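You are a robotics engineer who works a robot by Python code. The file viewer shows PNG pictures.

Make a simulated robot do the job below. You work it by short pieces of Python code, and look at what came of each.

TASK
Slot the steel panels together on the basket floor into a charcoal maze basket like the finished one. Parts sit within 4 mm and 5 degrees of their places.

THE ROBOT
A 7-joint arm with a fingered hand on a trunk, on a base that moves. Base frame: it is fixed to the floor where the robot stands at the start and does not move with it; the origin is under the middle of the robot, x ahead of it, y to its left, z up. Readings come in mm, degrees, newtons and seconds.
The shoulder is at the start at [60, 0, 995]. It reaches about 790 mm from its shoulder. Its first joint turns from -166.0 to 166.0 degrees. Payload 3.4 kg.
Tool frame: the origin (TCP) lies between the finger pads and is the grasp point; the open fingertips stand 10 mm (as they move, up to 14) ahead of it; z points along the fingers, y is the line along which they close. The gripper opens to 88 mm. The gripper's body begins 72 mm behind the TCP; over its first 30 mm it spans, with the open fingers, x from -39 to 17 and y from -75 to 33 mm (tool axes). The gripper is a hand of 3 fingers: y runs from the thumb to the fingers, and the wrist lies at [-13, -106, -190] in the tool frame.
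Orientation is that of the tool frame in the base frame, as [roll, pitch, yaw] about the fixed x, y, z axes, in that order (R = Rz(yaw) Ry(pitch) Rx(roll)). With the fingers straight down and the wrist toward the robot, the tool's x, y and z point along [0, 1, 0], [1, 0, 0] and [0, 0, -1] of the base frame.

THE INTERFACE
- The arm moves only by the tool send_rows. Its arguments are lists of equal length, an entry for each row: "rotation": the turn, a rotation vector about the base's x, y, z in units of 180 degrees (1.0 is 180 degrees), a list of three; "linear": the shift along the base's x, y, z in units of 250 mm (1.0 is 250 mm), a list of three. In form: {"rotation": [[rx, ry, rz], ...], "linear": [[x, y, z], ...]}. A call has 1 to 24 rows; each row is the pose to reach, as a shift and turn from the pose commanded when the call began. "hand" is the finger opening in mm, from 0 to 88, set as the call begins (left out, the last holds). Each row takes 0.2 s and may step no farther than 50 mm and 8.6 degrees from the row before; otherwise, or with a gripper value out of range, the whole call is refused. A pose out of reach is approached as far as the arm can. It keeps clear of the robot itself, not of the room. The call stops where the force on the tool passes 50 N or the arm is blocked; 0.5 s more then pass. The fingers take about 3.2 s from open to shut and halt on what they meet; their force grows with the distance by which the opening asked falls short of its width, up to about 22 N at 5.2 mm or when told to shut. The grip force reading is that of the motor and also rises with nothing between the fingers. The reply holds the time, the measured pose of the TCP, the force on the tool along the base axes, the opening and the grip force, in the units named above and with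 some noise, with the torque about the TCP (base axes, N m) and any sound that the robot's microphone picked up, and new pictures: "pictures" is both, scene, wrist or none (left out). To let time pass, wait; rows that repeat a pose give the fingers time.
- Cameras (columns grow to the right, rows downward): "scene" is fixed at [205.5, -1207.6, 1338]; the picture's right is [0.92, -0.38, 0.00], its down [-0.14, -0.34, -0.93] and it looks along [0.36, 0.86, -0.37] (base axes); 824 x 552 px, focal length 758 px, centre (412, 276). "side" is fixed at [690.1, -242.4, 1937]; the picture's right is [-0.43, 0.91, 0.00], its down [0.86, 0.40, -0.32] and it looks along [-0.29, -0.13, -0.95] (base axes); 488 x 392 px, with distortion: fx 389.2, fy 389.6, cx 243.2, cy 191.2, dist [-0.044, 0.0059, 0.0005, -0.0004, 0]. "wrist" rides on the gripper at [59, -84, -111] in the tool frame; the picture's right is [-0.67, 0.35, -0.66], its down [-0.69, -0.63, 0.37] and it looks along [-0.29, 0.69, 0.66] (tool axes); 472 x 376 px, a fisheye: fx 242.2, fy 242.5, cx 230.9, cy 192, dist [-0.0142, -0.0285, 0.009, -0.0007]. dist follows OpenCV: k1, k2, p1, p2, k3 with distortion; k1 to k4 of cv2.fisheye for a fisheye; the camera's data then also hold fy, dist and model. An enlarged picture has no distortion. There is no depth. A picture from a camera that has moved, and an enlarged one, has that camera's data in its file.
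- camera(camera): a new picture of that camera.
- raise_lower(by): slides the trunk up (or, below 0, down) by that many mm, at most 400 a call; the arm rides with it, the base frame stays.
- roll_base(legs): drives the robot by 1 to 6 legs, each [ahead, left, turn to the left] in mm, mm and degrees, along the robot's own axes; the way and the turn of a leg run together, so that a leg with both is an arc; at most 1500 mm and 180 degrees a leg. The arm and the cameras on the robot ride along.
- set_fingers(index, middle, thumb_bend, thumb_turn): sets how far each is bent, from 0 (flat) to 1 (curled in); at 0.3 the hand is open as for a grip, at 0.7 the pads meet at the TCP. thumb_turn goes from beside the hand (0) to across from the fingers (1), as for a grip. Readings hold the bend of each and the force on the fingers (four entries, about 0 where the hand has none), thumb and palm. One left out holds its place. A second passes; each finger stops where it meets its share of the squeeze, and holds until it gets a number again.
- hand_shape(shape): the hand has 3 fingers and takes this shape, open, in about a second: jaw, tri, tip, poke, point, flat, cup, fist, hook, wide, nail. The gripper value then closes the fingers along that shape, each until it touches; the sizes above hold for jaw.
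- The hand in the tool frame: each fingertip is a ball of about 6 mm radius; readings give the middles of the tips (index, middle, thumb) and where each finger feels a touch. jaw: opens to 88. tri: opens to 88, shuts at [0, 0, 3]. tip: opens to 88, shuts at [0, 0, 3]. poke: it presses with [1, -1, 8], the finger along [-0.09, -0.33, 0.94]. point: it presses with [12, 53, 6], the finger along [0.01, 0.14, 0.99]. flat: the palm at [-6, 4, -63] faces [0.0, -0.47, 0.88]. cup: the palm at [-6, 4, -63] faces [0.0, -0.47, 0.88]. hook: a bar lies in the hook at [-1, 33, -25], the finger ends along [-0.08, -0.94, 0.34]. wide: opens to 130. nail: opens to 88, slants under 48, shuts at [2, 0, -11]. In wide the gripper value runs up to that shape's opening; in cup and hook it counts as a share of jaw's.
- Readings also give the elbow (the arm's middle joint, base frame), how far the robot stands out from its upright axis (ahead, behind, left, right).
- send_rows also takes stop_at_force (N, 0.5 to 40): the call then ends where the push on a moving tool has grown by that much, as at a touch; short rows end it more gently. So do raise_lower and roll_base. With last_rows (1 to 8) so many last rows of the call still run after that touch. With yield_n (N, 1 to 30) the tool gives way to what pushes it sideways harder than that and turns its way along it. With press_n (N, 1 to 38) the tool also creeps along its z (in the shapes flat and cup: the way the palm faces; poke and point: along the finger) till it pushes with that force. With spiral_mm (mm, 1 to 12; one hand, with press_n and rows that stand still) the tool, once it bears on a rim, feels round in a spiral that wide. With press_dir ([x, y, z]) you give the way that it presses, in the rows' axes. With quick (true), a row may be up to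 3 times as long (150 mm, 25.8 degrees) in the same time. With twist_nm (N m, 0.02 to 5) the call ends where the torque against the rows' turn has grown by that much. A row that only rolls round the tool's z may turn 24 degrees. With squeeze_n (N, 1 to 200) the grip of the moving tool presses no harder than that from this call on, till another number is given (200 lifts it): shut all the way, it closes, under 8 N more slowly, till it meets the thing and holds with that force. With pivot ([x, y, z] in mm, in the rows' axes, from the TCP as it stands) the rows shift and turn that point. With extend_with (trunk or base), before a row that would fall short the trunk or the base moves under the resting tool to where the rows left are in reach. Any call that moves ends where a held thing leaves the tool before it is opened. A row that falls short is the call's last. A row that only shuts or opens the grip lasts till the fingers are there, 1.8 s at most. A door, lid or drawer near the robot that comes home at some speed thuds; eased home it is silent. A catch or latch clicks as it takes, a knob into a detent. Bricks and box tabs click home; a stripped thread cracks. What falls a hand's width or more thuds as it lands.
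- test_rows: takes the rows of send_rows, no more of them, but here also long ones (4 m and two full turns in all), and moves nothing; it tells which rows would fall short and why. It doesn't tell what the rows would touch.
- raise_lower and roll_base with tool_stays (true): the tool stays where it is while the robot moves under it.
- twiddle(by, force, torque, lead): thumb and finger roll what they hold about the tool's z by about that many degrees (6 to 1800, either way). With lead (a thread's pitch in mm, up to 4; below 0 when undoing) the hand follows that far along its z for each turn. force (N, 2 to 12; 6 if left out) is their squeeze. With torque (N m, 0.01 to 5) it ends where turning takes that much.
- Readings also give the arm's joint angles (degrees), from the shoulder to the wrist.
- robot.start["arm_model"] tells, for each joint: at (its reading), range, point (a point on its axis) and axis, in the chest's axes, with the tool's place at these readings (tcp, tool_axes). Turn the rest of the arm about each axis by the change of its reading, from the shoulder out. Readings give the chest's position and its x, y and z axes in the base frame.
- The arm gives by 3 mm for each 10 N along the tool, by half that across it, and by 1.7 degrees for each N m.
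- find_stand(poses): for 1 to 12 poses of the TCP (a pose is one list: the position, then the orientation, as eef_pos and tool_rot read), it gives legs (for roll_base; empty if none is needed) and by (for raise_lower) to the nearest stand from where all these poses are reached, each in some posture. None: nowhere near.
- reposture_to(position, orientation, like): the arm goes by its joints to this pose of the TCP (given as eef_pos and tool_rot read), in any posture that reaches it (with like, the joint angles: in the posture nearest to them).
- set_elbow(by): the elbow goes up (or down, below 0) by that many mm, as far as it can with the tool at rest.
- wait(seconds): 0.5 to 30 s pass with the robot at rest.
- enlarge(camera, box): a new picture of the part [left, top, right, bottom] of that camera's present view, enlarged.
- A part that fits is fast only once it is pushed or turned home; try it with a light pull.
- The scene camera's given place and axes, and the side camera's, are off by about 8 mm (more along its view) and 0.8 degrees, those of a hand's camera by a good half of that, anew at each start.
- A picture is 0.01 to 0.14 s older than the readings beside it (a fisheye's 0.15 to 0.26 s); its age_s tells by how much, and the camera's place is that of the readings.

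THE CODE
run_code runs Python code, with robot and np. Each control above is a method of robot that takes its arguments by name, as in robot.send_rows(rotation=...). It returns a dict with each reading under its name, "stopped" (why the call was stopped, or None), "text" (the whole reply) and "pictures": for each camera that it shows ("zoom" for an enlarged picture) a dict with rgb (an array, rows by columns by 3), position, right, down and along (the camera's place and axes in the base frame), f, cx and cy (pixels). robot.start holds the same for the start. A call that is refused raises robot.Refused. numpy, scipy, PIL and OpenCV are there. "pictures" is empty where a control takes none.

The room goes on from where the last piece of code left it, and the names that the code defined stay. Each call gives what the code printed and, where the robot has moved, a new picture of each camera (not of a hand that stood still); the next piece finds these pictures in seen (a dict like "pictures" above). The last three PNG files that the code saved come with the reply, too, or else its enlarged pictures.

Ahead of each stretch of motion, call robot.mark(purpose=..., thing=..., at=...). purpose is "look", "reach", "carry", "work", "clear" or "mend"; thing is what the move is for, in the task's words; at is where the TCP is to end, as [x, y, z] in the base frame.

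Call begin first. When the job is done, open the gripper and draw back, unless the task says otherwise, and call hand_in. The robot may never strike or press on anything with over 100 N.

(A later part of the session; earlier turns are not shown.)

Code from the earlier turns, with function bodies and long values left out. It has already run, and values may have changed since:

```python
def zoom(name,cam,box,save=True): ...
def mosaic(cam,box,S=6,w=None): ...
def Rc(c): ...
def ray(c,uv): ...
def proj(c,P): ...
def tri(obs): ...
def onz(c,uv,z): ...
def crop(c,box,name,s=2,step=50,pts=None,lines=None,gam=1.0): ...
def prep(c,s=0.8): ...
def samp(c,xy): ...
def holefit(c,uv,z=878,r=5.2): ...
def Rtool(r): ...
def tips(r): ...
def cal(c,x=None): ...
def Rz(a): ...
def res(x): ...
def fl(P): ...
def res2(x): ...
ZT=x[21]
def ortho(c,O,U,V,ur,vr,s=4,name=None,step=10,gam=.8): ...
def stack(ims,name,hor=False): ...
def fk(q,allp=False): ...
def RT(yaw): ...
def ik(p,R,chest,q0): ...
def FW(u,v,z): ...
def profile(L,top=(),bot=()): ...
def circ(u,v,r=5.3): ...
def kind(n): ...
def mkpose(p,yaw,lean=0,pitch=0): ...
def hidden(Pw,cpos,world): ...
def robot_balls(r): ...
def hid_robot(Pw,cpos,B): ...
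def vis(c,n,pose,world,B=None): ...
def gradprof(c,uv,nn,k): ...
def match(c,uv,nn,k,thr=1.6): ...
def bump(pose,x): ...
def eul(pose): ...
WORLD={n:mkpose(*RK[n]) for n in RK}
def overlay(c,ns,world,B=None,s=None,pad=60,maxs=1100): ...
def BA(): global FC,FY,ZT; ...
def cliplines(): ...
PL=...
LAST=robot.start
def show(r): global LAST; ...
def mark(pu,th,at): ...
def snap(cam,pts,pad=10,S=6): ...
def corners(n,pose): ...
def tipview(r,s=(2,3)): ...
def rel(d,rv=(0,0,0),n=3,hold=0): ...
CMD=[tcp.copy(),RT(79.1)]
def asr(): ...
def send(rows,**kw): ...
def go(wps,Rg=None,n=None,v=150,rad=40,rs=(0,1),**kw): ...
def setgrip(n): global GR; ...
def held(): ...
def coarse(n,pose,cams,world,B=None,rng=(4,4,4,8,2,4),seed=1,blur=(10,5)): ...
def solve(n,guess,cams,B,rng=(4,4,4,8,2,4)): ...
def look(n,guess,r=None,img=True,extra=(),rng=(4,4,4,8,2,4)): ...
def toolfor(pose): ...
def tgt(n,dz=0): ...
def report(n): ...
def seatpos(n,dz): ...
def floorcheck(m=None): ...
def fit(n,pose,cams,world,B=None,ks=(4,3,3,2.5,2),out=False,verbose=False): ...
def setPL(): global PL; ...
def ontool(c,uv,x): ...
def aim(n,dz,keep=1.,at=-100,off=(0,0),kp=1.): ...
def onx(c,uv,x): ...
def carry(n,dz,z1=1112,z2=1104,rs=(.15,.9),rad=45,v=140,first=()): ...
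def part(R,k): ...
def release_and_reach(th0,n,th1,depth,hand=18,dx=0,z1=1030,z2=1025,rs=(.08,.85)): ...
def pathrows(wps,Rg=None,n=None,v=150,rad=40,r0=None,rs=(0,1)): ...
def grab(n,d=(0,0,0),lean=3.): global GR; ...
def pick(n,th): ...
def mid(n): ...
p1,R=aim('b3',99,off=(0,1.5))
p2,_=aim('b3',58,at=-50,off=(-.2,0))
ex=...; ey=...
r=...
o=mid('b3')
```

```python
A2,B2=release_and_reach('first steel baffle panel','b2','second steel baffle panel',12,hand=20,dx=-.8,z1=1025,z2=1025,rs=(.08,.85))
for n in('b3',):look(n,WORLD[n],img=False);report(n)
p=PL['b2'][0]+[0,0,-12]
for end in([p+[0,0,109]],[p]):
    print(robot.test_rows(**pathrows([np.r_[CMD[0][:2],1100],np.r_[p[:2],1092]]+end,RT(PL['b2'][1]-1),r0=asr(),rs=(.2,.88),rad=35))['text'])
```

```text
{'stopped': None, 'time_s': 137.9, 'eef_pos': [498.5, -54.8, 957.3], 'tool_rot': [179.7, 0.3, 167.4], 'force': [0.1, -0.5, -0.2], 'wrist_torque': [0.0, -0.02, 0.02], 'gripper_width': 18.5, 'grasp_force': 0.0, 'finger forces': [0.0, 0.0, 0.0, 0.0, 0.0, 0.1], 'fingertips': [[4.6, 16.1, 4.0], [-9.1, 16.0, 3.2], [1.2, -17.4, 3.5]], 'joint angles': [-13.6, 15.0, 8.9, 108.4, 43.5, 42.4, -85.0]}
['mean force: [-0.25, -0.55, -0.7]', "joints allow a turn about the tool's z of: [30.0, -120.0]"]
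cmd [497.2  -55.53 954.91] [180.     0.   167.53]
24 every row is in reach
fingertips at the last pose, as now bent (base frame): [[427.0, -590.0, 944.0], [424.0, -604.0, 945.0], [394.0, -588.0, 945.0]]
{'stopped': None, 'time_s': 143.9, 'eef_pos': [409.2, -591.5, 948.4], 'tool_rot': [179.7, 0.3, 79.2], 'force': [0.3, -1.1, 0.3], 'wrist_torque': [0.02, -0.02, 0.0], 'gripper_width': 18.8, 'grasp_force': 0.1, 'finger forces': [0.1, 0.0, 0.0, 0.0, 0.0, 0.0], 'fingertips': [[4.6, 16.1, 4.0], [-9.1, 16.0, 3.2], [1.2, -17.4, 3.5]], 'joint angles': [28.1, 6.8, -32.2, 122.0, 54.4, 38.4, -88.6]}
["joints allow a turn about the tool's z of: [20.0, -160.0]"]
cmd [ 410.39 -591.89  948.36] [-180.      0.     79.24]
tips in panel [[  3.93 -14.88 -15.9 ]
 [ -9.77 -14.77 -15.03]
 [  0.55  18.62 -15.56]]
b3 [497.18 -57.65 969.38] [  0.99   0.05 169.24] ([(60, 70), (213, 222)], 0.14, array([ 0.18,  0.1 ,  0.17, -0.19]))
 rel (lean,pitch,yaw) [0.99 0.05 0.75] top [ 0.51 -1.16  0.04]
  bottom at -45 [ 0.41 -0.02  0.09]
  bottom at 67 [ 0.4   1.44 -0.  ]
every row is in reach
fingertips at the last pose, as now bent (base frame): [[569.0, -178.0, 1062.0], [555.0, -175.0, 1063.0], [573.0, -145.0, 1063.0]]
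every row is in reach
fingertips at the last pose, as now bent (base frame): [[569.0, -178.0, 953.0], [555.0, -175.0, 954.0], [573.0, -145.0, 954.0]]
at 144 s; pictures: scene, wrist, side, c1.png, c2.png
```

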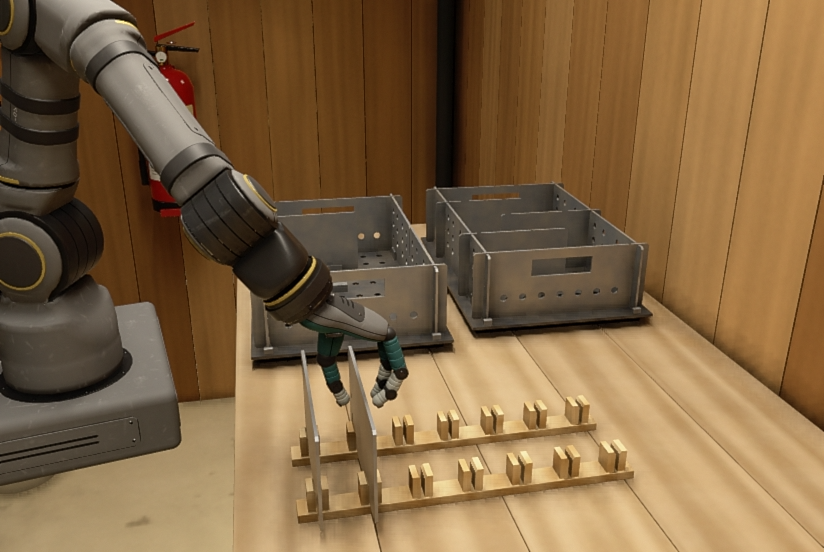

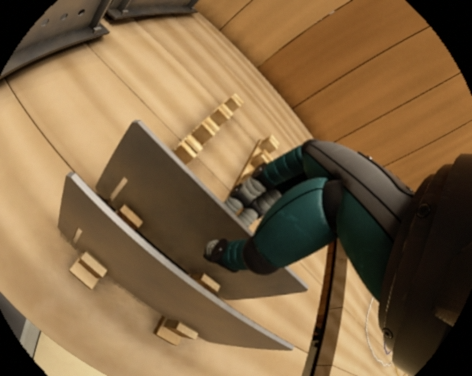

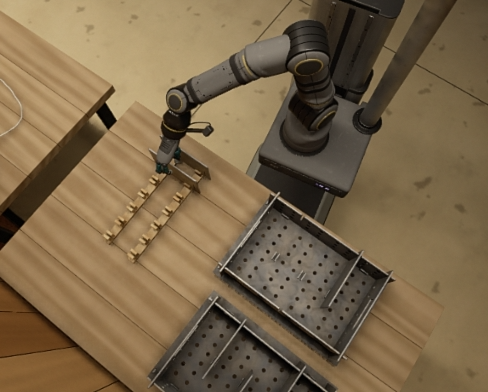

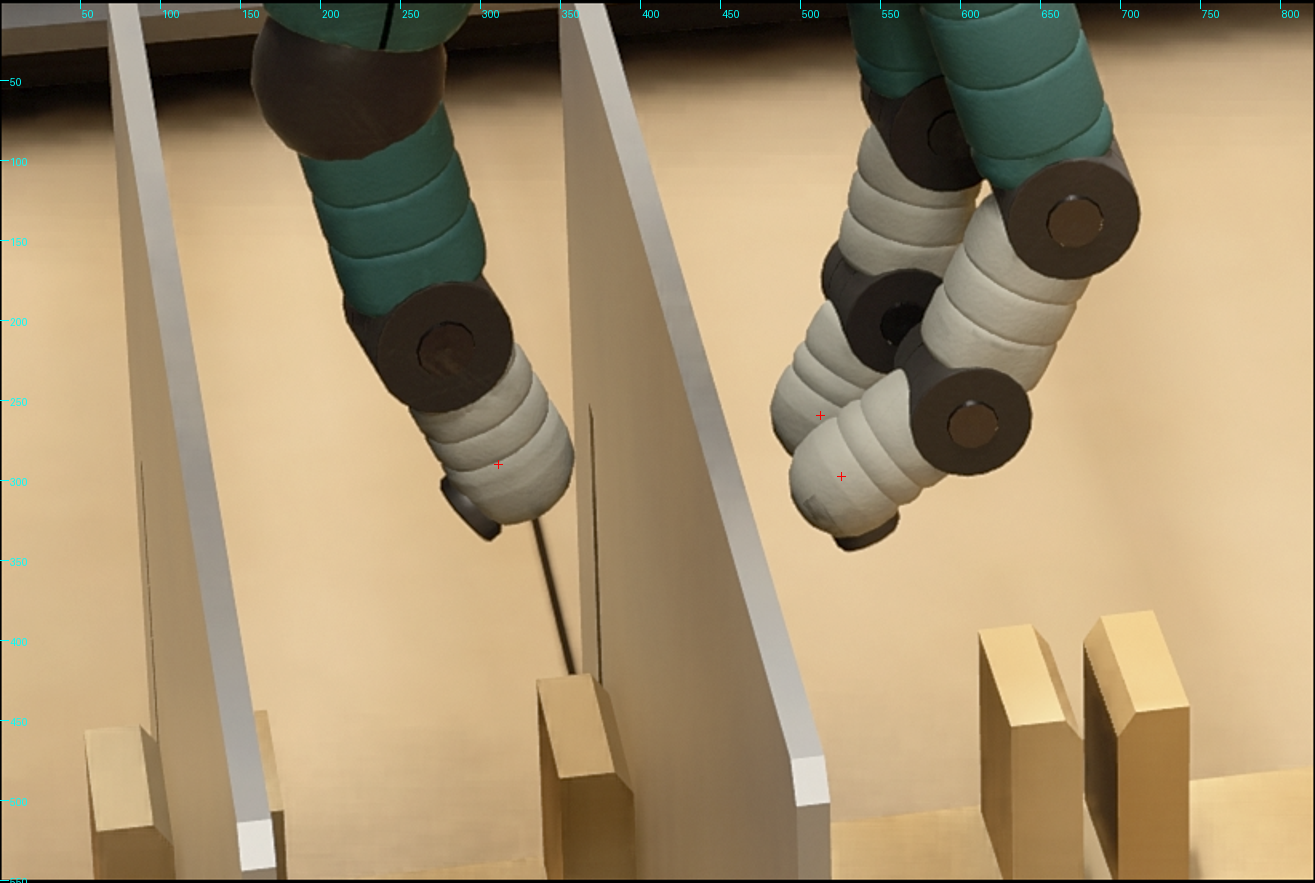

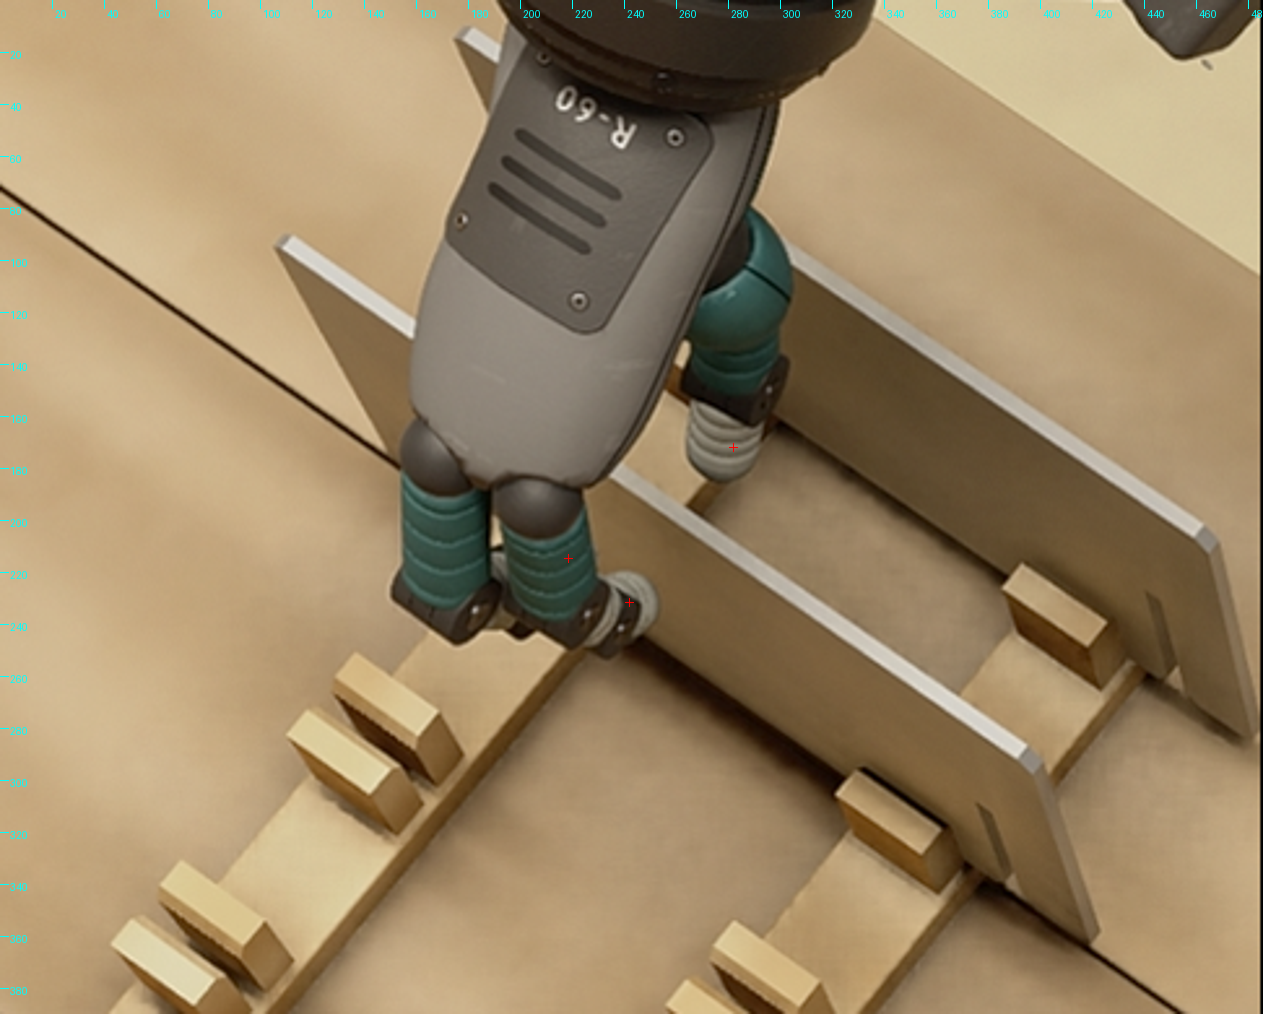

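```python
if pick('b2','second steel baffle panel'):
    C=carry('b2',110,z1=1103,z2=1098,rs=(.2,.99),rad=35,v=110)
```

```text
{'stopped': None, 'time_s': 145.5, 'eef_pos': [409.7, -592.1, 947.4], 'tool_rot': [179.7, 0.2, 79.2], 'force': [0.3, -0.2, 0.2], 'wrist_torque': [-0.01, -0.03, -0.04], 'gripper_width': 0.0, 'grasp_force': 22.1, 'finger forces': [13.5, 6.0, 0.0, 0.0, 19.2, 0.0], 'fingertips': [[5.5, 2.6, 2.4], [-11.2, 3.8, 2.0], [0.3, -6.4, 1.5]], 'joint angles': [28.1, 6.7, -32.2, 122.2, 54.6, 38.4, -88.8]}
['mean force: [0.39, 0.14, 0.34]', 'touch: [[5.4, 0.4, 3.4], [-11.3, 0.2, 2.5], [-0.3, -3.8, 1.9]]', "joints allow a turn about the tool's z of: [20.0, -160.0]"]
cmd [ 410.39 -591.89  948.36] [-180.      0.     79.24]
b2 [ 407.85 -590.72  960.24] [-1.61  0.04 79.24] ([(180, 211), (198, 205)], 0.14, array([ 0.01, -0.01,  0.19, -0.04]))
{'stopped': None, 'time_s': 147.3, 'eef_pos': [411.1, -591.7, 988.7], 'tool_rot': [179.7, 0.2, 79.2], 'force': [-0.6, -0.6, -3.6], 'wrist_torque': [-0.03, -0.03, 0.03], 'gripper_width': 0.0, 'grasp_force': 22.1, 'finger forces': [13.6, 6.2, 0.0, 0.0, 19.8, 0.1], 'fingertips': [[5.5, 2.6, 2.4], [-9.9, 4.5, 2.4], [0.3, -6.4, 1.5]], 'joint angles': [26.7, 2.0, -32.7, 118.6, 44.4, 41.8, -77.7]}
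['touch: [[5.0, -0.3, 3.7], [-10.2, -0.5, 2.8], [-0.1, -2.9, 2.2]]', "joints allow a turn about the tool's z of: [20.0, -130.0]"]
cmd [ 410.39 -591.89  988.36] [-180.      0.     79.24]
b2 [ 410.38 -591.19 1000.19] [ 1.79  0.29 79.82] ([(230, 232), (200, 204)], 0.16, array([0.02, 0.  , 0.27, 0.05]))
24 every row is in reach
fingertips at the last pose, as now bent (base frame): [[571.0, -168.0, 1064.0], [556.0, -166.0, 1064.0], [568.0, -159.0, 1065.0]]
every row is in reach
fingertips at the last pose, as now bent (base frame): [[571.0, -168.0, 951.0], [556.0, -166.0, 951.0], [568.0, -159.0, 952.0]]
{'stopped': None, 'time_s': 153.4, 'eef_pos': [567.7, -163.6, 1067.2], 'tool_rot': [179.5, -0.2, -12.5], 'force': [-0.1, 0.6, -4.3], 'wrist_torque': [-0.01, 0.0, -0.04], 'gripper_width': 0.0, 'grasp_force': 22.0, 'finger forces': [12.4, 7.2, 0.1, 0.0, 19.4, 0.0], 'fingertips': [[6.4, 1.7, 2.3], [-9.8, 5.1, 2.9], [-2.0, -7.5, 2.4]], 'joint angles': [-36.0, 41.4, -14.9, 48.7, -21.7, 112.4, 121.0]}
['touch: [[5.4, -1.8, 3.4], [-9.7, 1.2, 3.2], [-1.2, -3.0, 1.3]]', "joints allow a turn about the tool's z of: [0.0, -230.0]"]
cmd [ 567.18 -164.58 1067.47] [180.     0.   -12.58]
b2 [ 568.6  -164.44 1079.72] [ 2.53 -1.27 -4.4 ] ([(255, 261), (190, 202)], 0.18, array([ 0.3 ,  0.33,  0.6 , -0.02]))
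 rel (lean,pitch,yaw) [ 2.53 -1.27  7.61] top [  1.18  -2.83 110.38]
  bottom at -45 [  3.2   -4.13 109.5 ]
  bottom at 67 [  2.18  10.69 111.98]
at 153 s; pictures: scene, wrist, side, c1.png
```

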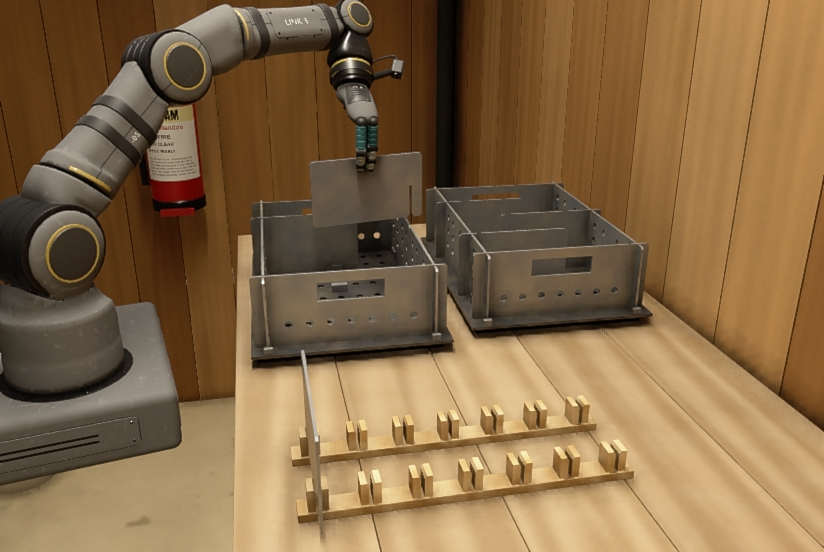

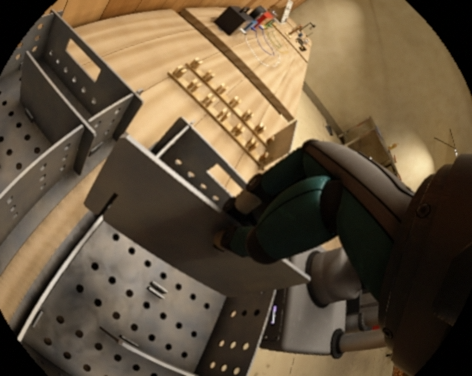

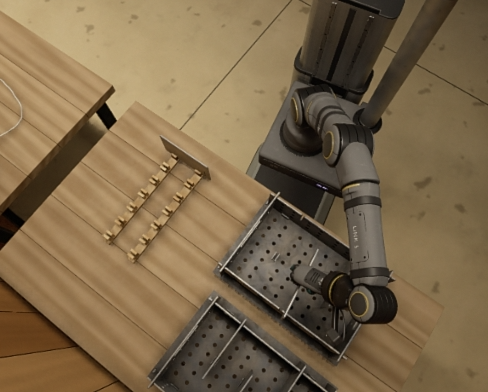

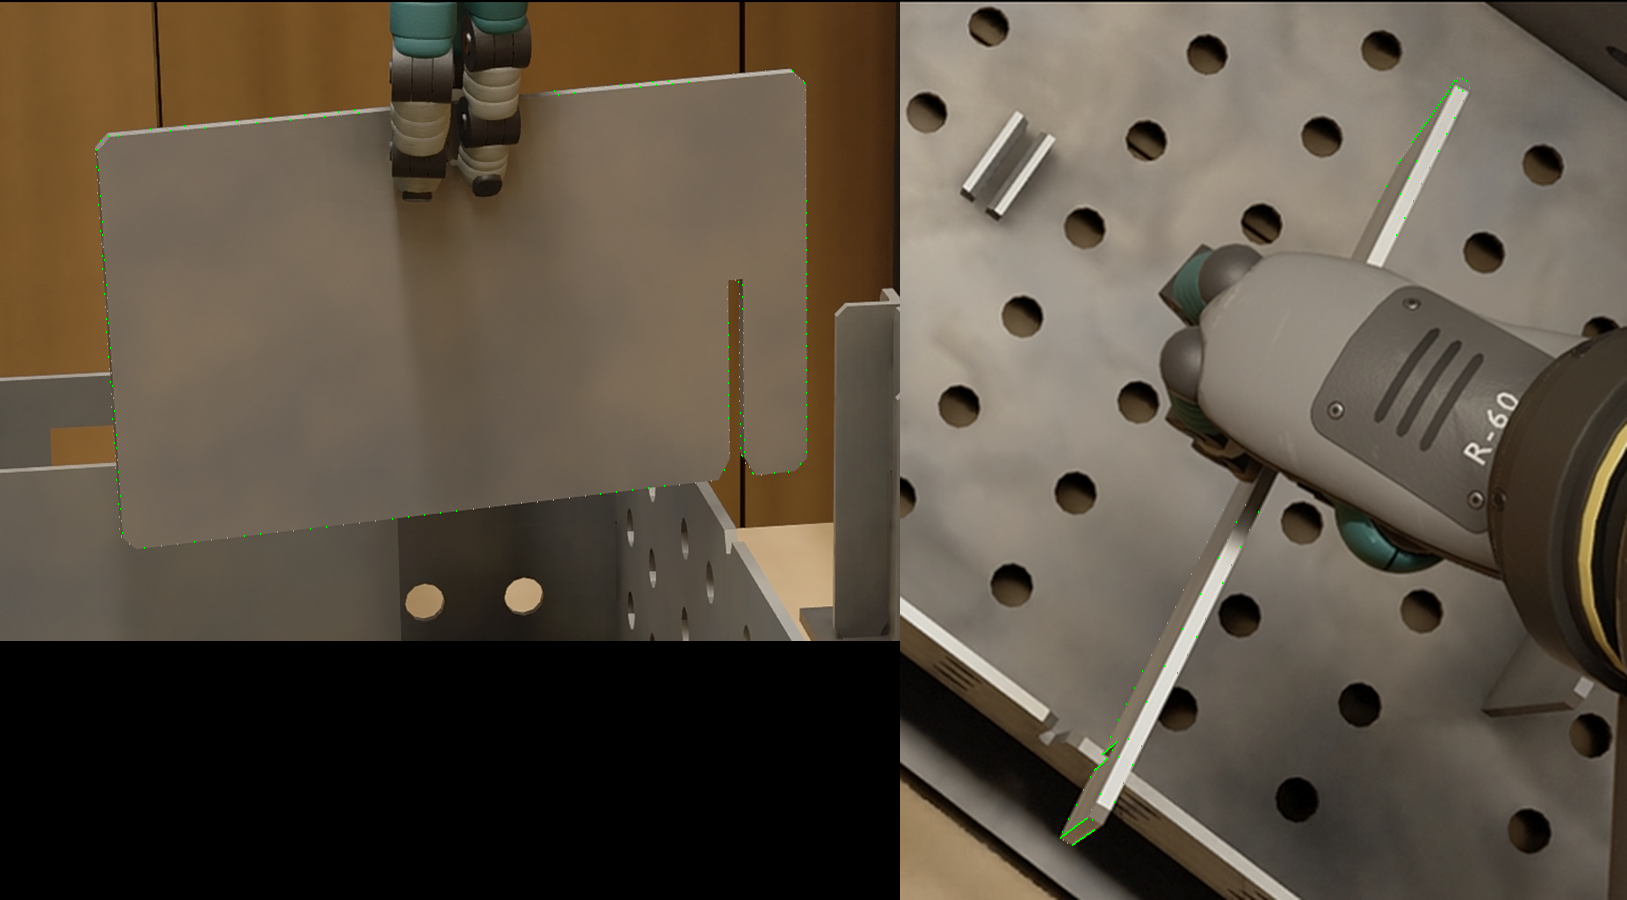

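```python
setgrip('b2');p,R=aim('b2',102,off=(0,0))
for k in(1,.7,.4):print(k,robot.test_rows(**pathrows([p],part(R,k),n=8,r0=asr()))['text'])
print(LAST['trunk travel left (down, up)'])
```

```text
1 every row is in reach
fingertips at the last pose, as now bent (base frame): [[568.0, -169.0, 1056.0], [552.0, -166.0, 1056.0], [564.0, -158.0, 1057.0]]
0.7 every row is in reach
fingertips at the last pose, as now bent (base frame): [[568.0, -169.0, 1056.0], [552.0, -167.0, 1056.0], [564.0, -158.0, 1057.0]]
0.4 every row is in reach
fingertips at the last pose, as now bent (base frame): [[568.0, -169.0, 1056.0], [552.0, -167.0, 1056.0], [563.0, -158.0, 1057.0]]
[-519.0, 71.0]
at 153 s; pictures: scene, wrist, side
```

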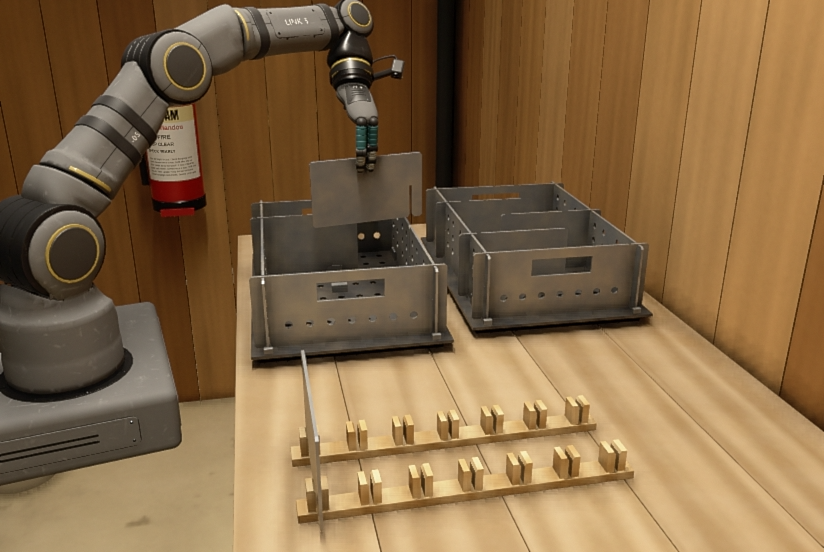

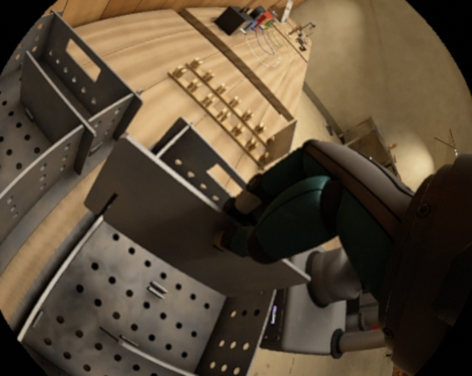

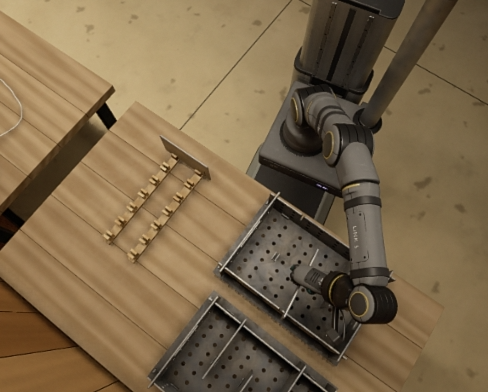

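```python
ey=tgt('b2')[1][:,1];ex=tgt('b2')[1][:,0]
p,R=aim('b2',103,off=(0,0))
r=go([p],part(R,.8),n=9);C=look('b2',held(),rng=(3,3,3,3,3,9),extra=corners('b2',tgt('b2',60)));report('b2');o=mid('b2')
```

```text
{'stopped': None, 'time_s': 155.6, 'eef_pos': [563.3, -165.3, 1059.4], 'tool_rot': [179.8, 0.0, -18.8], 'force': [-0.1, -0.2, -3.8], 'wrist_torque': [-0.02, 0.0, 0.0], 'gripper_width': 0.0, 'grasp_force': 22.3, 'finger forces': [12.5, 7.3, 0.1, 0.0, 19.6, 0.0], 'fingertips': [[6.4, 1.7, 2.3], [-9.9, 3.9, 2.9], [-1.7, -6.8, 2.1]], 'joint angles': [-35.2, 43.0, -15.3, 47.6, -18.8, 114.8, 126.2]}
['touch: [[5.2, -0.6, 3.5], [-11.4, 0.7, 1.9], [-1.2, -3.6, 1.5]]', "joints allow a turn about the tool's z of: [0.0, -240.0]"]
cmd [ 563.53 -165.22 1059.97] [180.     0.   -18.67]
b2 [ 564.6  -165.54 1071.82] [  2.65  -0.58 -11.61] ([(248, 259), (133, 168)], 0.22, array([ 0.29,  0.28,  0.46, -0.3 ]))
 rel (lean,pitch,yaw) [ 2.65 -0.58  0.4 ] top [ -2.5   -4.74 102.47]
  bottom at -45 [ -1.51  -0.42 102.13]
  bottom at 67 [ -1.52   0.36 103.27]
  slot end [ -2.01  -1.96 103.21]
at 156 s; pictures: scene, wrist, side, c1.png
```

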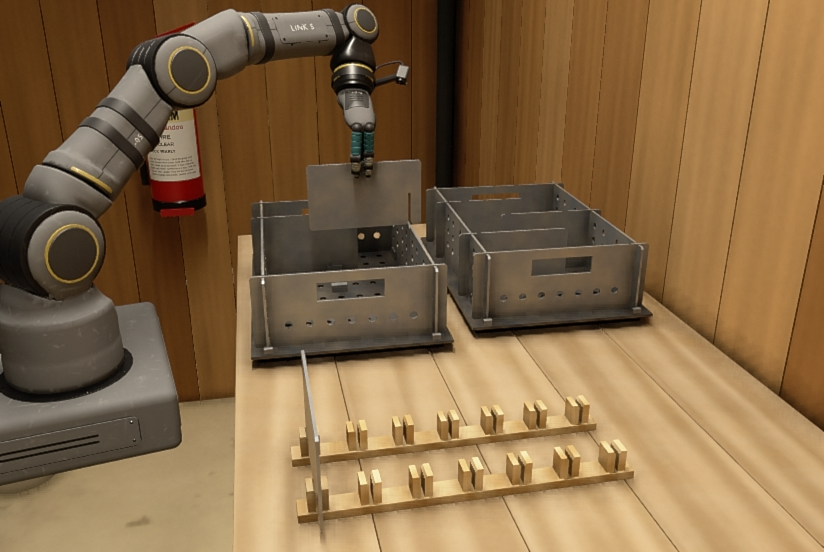

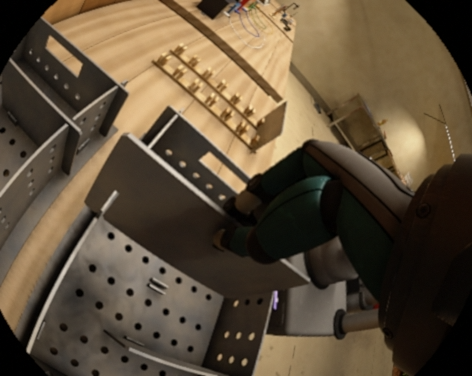

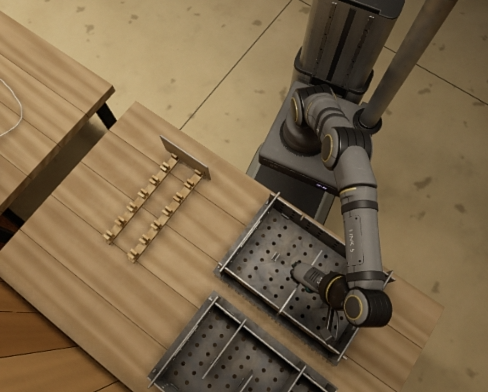

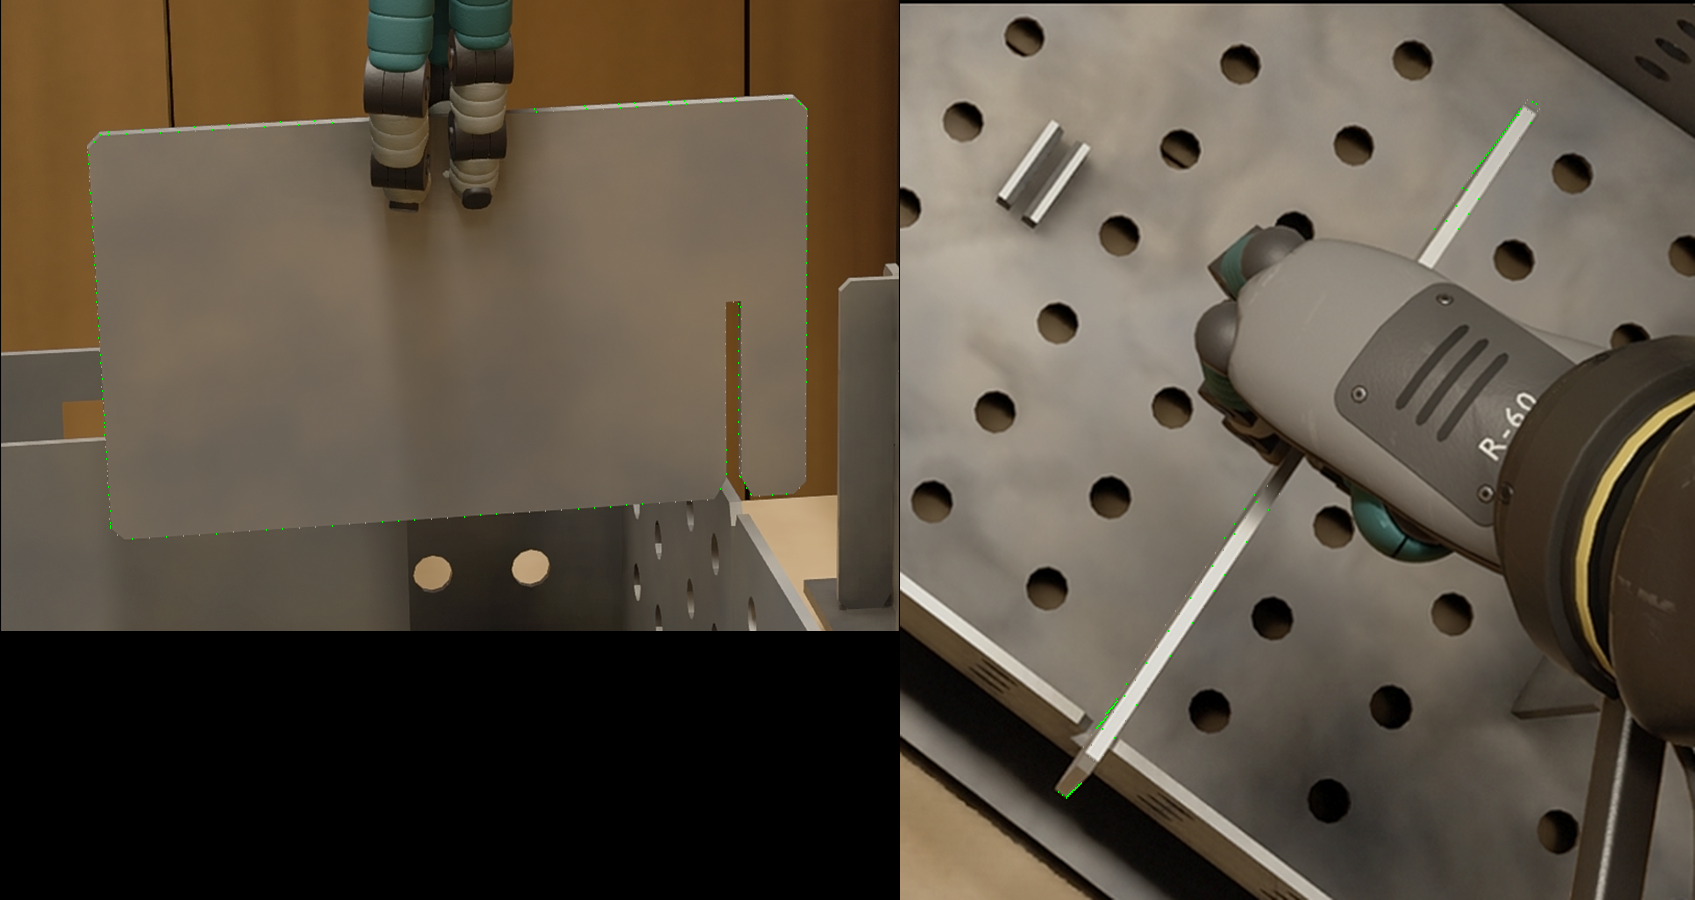

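```python
def lower_in(n,y0=0):
    global C
    ey=tgt(n)[1][:,1];ex=tgt(n)[1][:,0]
    setgrip(n);p1,R=aim(n,97,off=(0,y0));p2,_=aim(n,58,at=-50,off=(0,0))
    r=go([p1,p2],None,n=11,rad=4,stop_at_force=4.5);C=look(n,held(),rng=(3,3,4,4,3,8));report(n);o=mid(n)
    if not r['stopped'] and abs(o[1])<1.8 and abs(o[0])<1.5 and abs(eul(WORLD[n])[1])<1.5:
        setgrip(n)
        r=go([CMD[0]+[0,0,-13]-o[1]*ey,seatpos(n,21)-1.2*ey+.5*ex],None,n=10,rad=5,stop_at_force=5.5);C=look(n,tgt(n,21),rng=(3,3,4,4,3,4));report(n);o=mid(n)
lower_in('b2')
```

```text
{'stopped': None, 'time_s': 158.1, 'eef_pos': [566.5, -163.1, 1015.6], 'tool_rot': [179.8, 0.0, -18.8], 'force': [0.4, 0.6, -3.4], 'wrist_torque': [0.03, -0.02, -0.01], 'gripper_width': 0.0, 'grasp_force': 22.1, 'finger forces': [13.5, 6.4, 0.0, 0.0, 19.7, 0.0], 'fingertips': [[4.3, 2.0, 3.0], [-9.9, 3.9, 2.9], [-0.6, -7.9, 2.1]], 'joint angles': [-35.8, 43.8, -14.9, 54.3, -17.5, 108.0, 129.8]}
['touch: [[5.1, -0.7, 3.9], [-10.0, 1.8, 3.0], [0.2, -2.7, 2.3]]', "joints allow a turn about the tool's z of: [10.0, -120.0]"]
cmd [ 565.98 -163.26 1015.44] [180.     0.   -18.67]
b2 [ 568.1  -162.35 1027.72] [  1.26  -1.81 -12.88] ([(211, 218), (183, 197)], 0.16, array([ 0.2 ,  0.22,  0.36, -0.13]))
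 rel (lean,pitch,yaw) [ 1.26 -1.81 -0.87] top [ 0.25 -0.89 58.38]
  bottom at -45 [ 3.47  1.95 57.03]
  bottom at 67 [ 3.4   0.25 60.57]
  slot end [ 1.8  -0.83 60.53]
at 158 s; pictures: scene, wrist, side, c1.png
```

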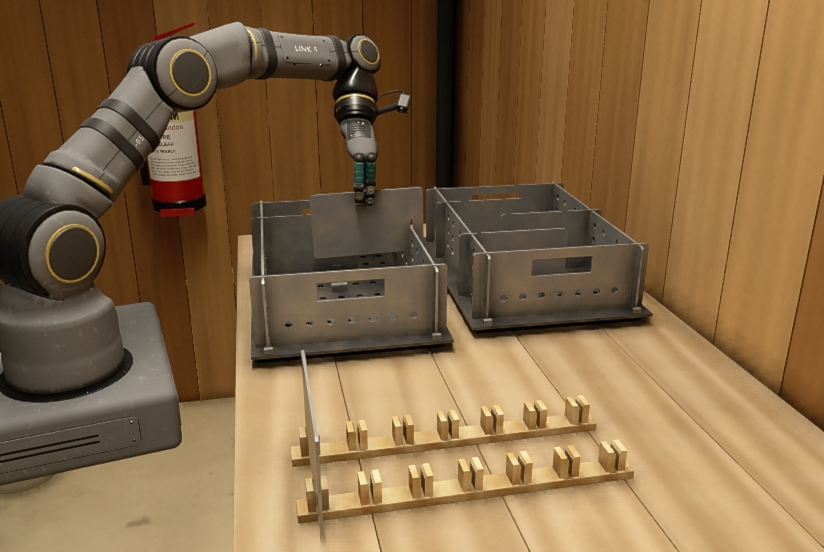

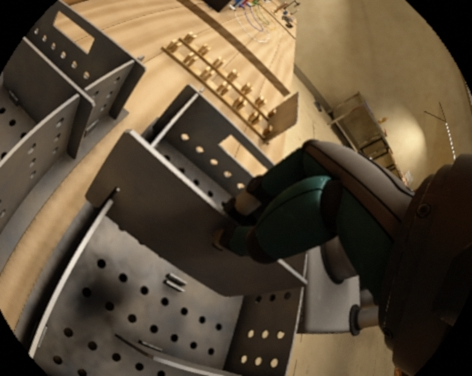

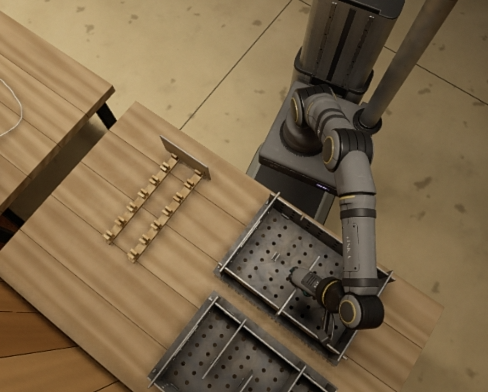

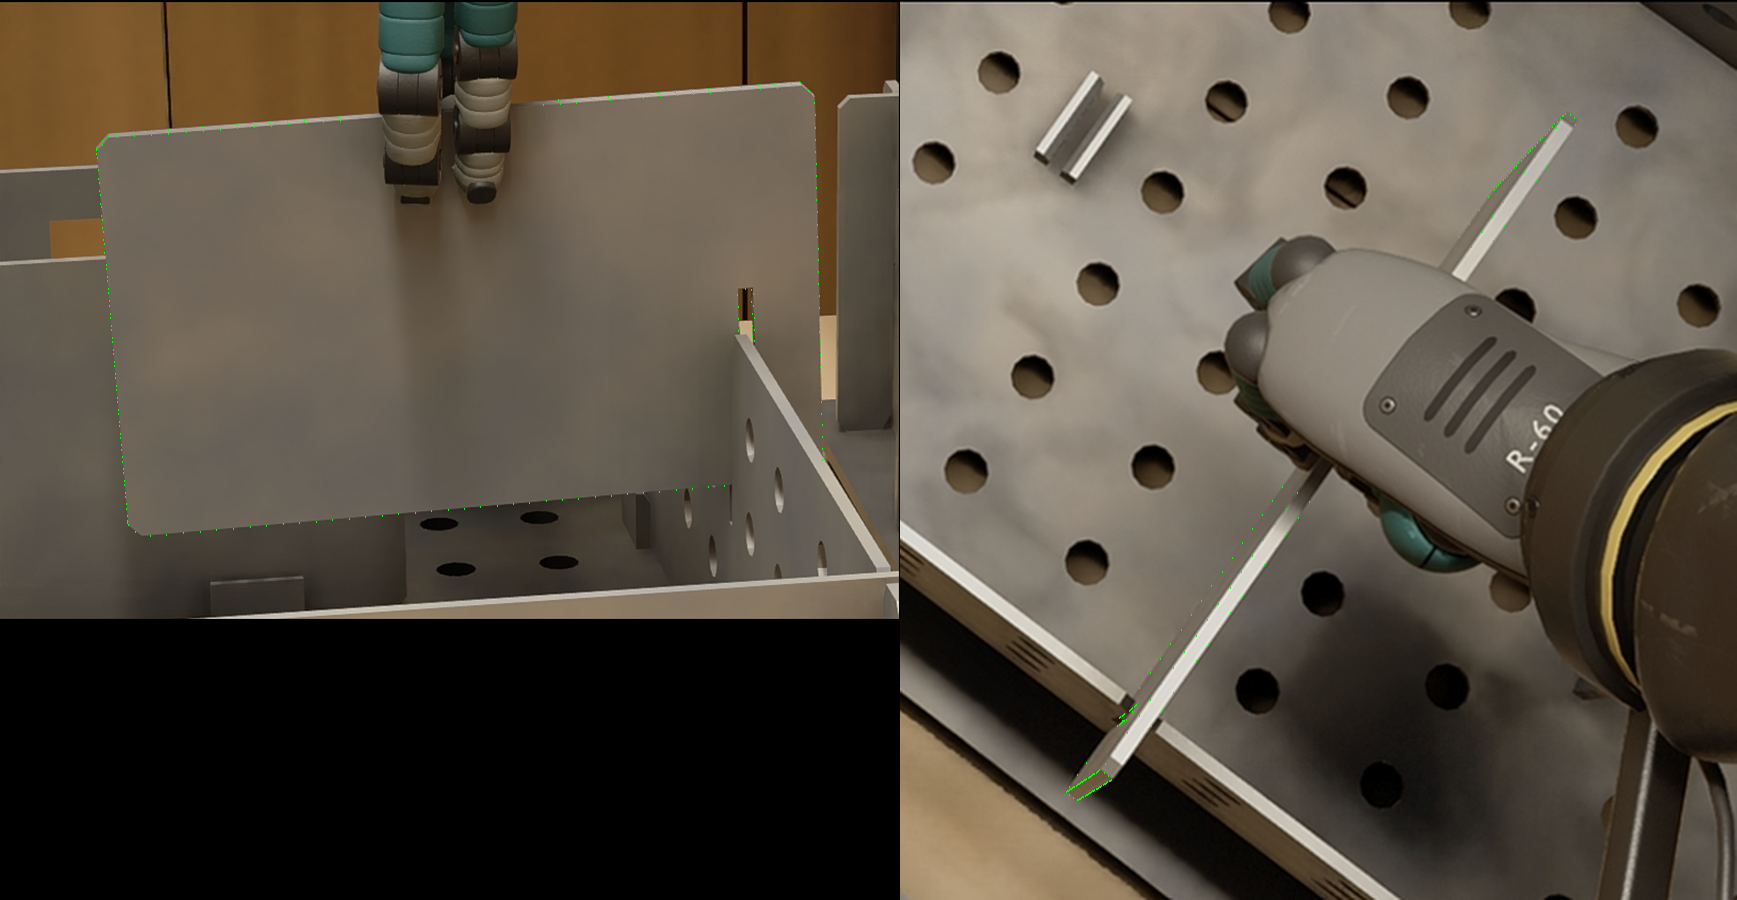

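```python
setgrip('b2')
r=go([CMD[0]-2.8*ex+[0,0,-6],CMD[0]-2.8*ex+[0,0,-16],seatpos('b2',34)-.8*ey+.1*ex,seatpos('b2',21)-1*ey+.5*ex],None,n=13,rad=2,stop_at_force=5);C=look('b2',tgt('b2',22),rng=(3,3,8,4,3,4));report('b2');o=mid('b2')
```

```text
{'stopped': None, 'time_s': 161.2, 'eef_pos': [565.2, -163.9, 977.9], 'tool_rot': [179.7, 0.0, -18.8], 'force': [-0.3, -0.2, -3.7], 'wrist_torque': [-0.04, 0.01, 0.01], 'gripper_width': 0.0, 'grasp_force': 21.9, 'finger forces': [13.1, 7.2, 0.0, 0.0, 20.5, 0.0], 'fingertips': [[4.3, 2.0, 3.0], [-9.9, 3.9, 2.9], [-0.6, -6.5, 2.7]], 'joint angles': [-36.4, 44.2, -14.7, 60.6, -16.7, 102.0, 132.4]}
['touch: [[4.7, -1.7, 2.1], [-9.9, 0.6, 3.0], [0.7, -3.1, 2.5]]', "joints allow a turn about the tool's z of: [20.0, -110.0]"]
cmd [ 565.68 -163.67  978.16] [180.     0.   -18.67]
b2 [ 566.56 -163.6   990.45] [  3.23  -0.93 -11.16] ([(149, 152), (150, 195)], 0.12, array([ 0.29,  0.07,  0.27, -0.39]))
 rel (lean,pitch,yaw) [ 3.23 -0.93  0.85] top [-0.99 -2.43 21.1 ]
  bottom at -45 [ 0.55  2.56 20.55]
  bottom at 67 [ 0.53  4.22 22.36]
  slot end [-0.24  1.39 22.27]
at 161 s; pictures: scene, wrist, side, c1.png
```

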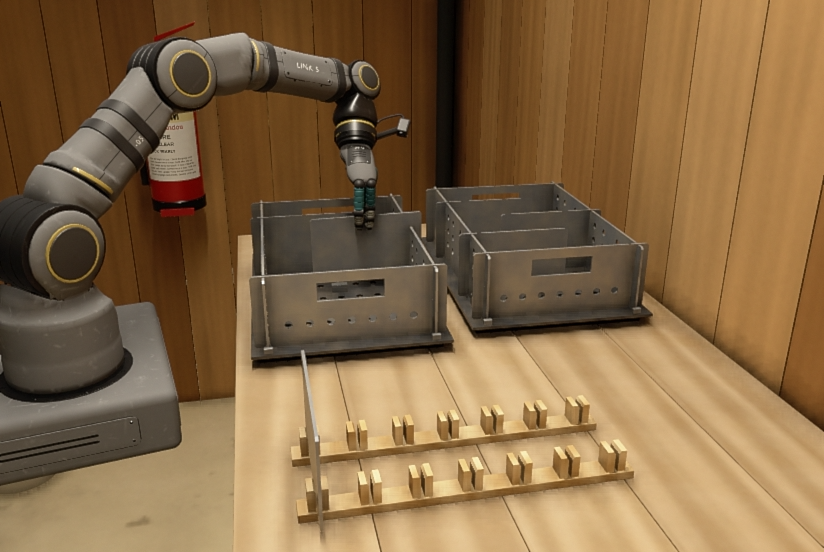

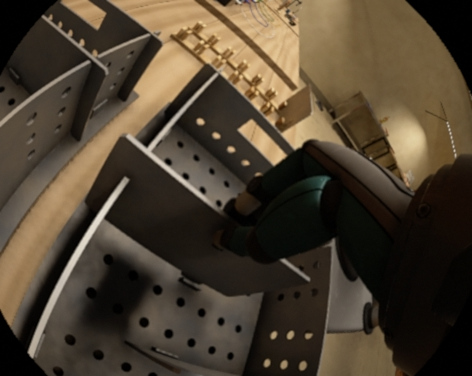

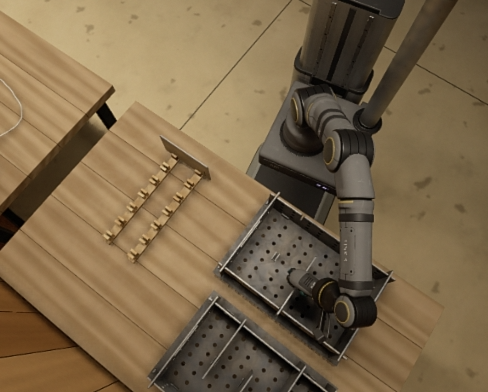

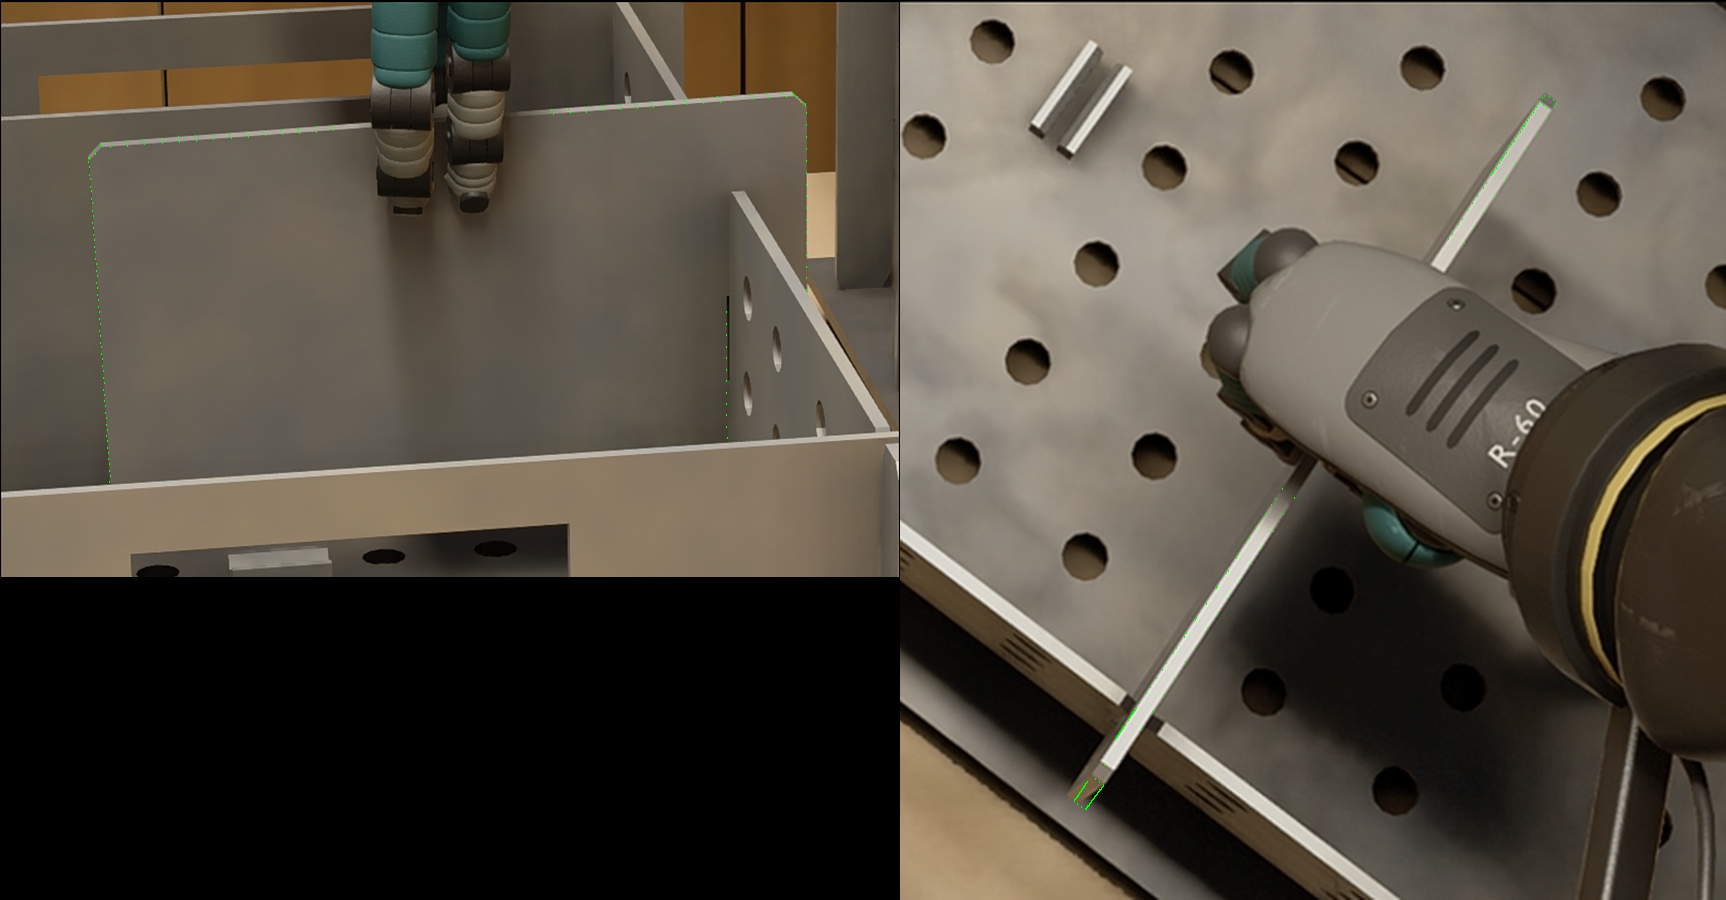

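```python
B=robot_balls(LAST);best=None
for ln in(1,1.5,2,2.5):
    p,q=fit('b2',mkpose(WORLD['b2'][0],eul(WORLD['b2'])[2],ln,-.9),C,WORLD,B);print(ln,p[0],eul(p),q)
    if best is None or q[0][1][0]>best[1][0][1][0]:best=(p,q)
WORLD['b2']=best[0];report('b2');mid('b2')
overlay(C[1],['b2'],WORLD,B,s=2.6).save('c1.png');zoom('c2','wrist',[155,245,225,315]);
```

```text
1 [ 566.57 -163.48  990.41] [  2.02  -0.9  -11.09] ([(148, 152), (149, 173)], 0.21, array([ 0.17,  0.05,  0.08, -0.42]))
1.5 [ 566.57 -163.48  990.41] [  2.02  -0.9  -11.09] ([(148, 152), (149, 173)], 0.21, array([ 0.17,  0.05,  0.08, -0.42]))
2 [ 566.57 -163.48  990.41] [  2.02  -0.9  -11.09] ([(148, 152), (149, 173)], 0.21, array([ 0.17,  0.05,  0.08, -0.42]))
2.5 [ 566.57 -163.48  990.41] [  2.02  -0.9  -11.09] ([(148, 152), (149, 173)], 0.21, array([ 0.17,  0.05,  0.08, -0.42]))
 rel (lean,pitch,yaw) [ 2.02 -0.9   0.92] top [-1.   -2.32 21.07]
  bottom at -45 [ 0.52  0.51 20.44]
  bottom at 67 [ 0.49  2.3  22.19]
  slot end [-0.27  0.53 22.15]
c2 (472, 472, 3) 1306.3 487.5 -290.5
at 161 s; pictures: c1.png, c2.png
```

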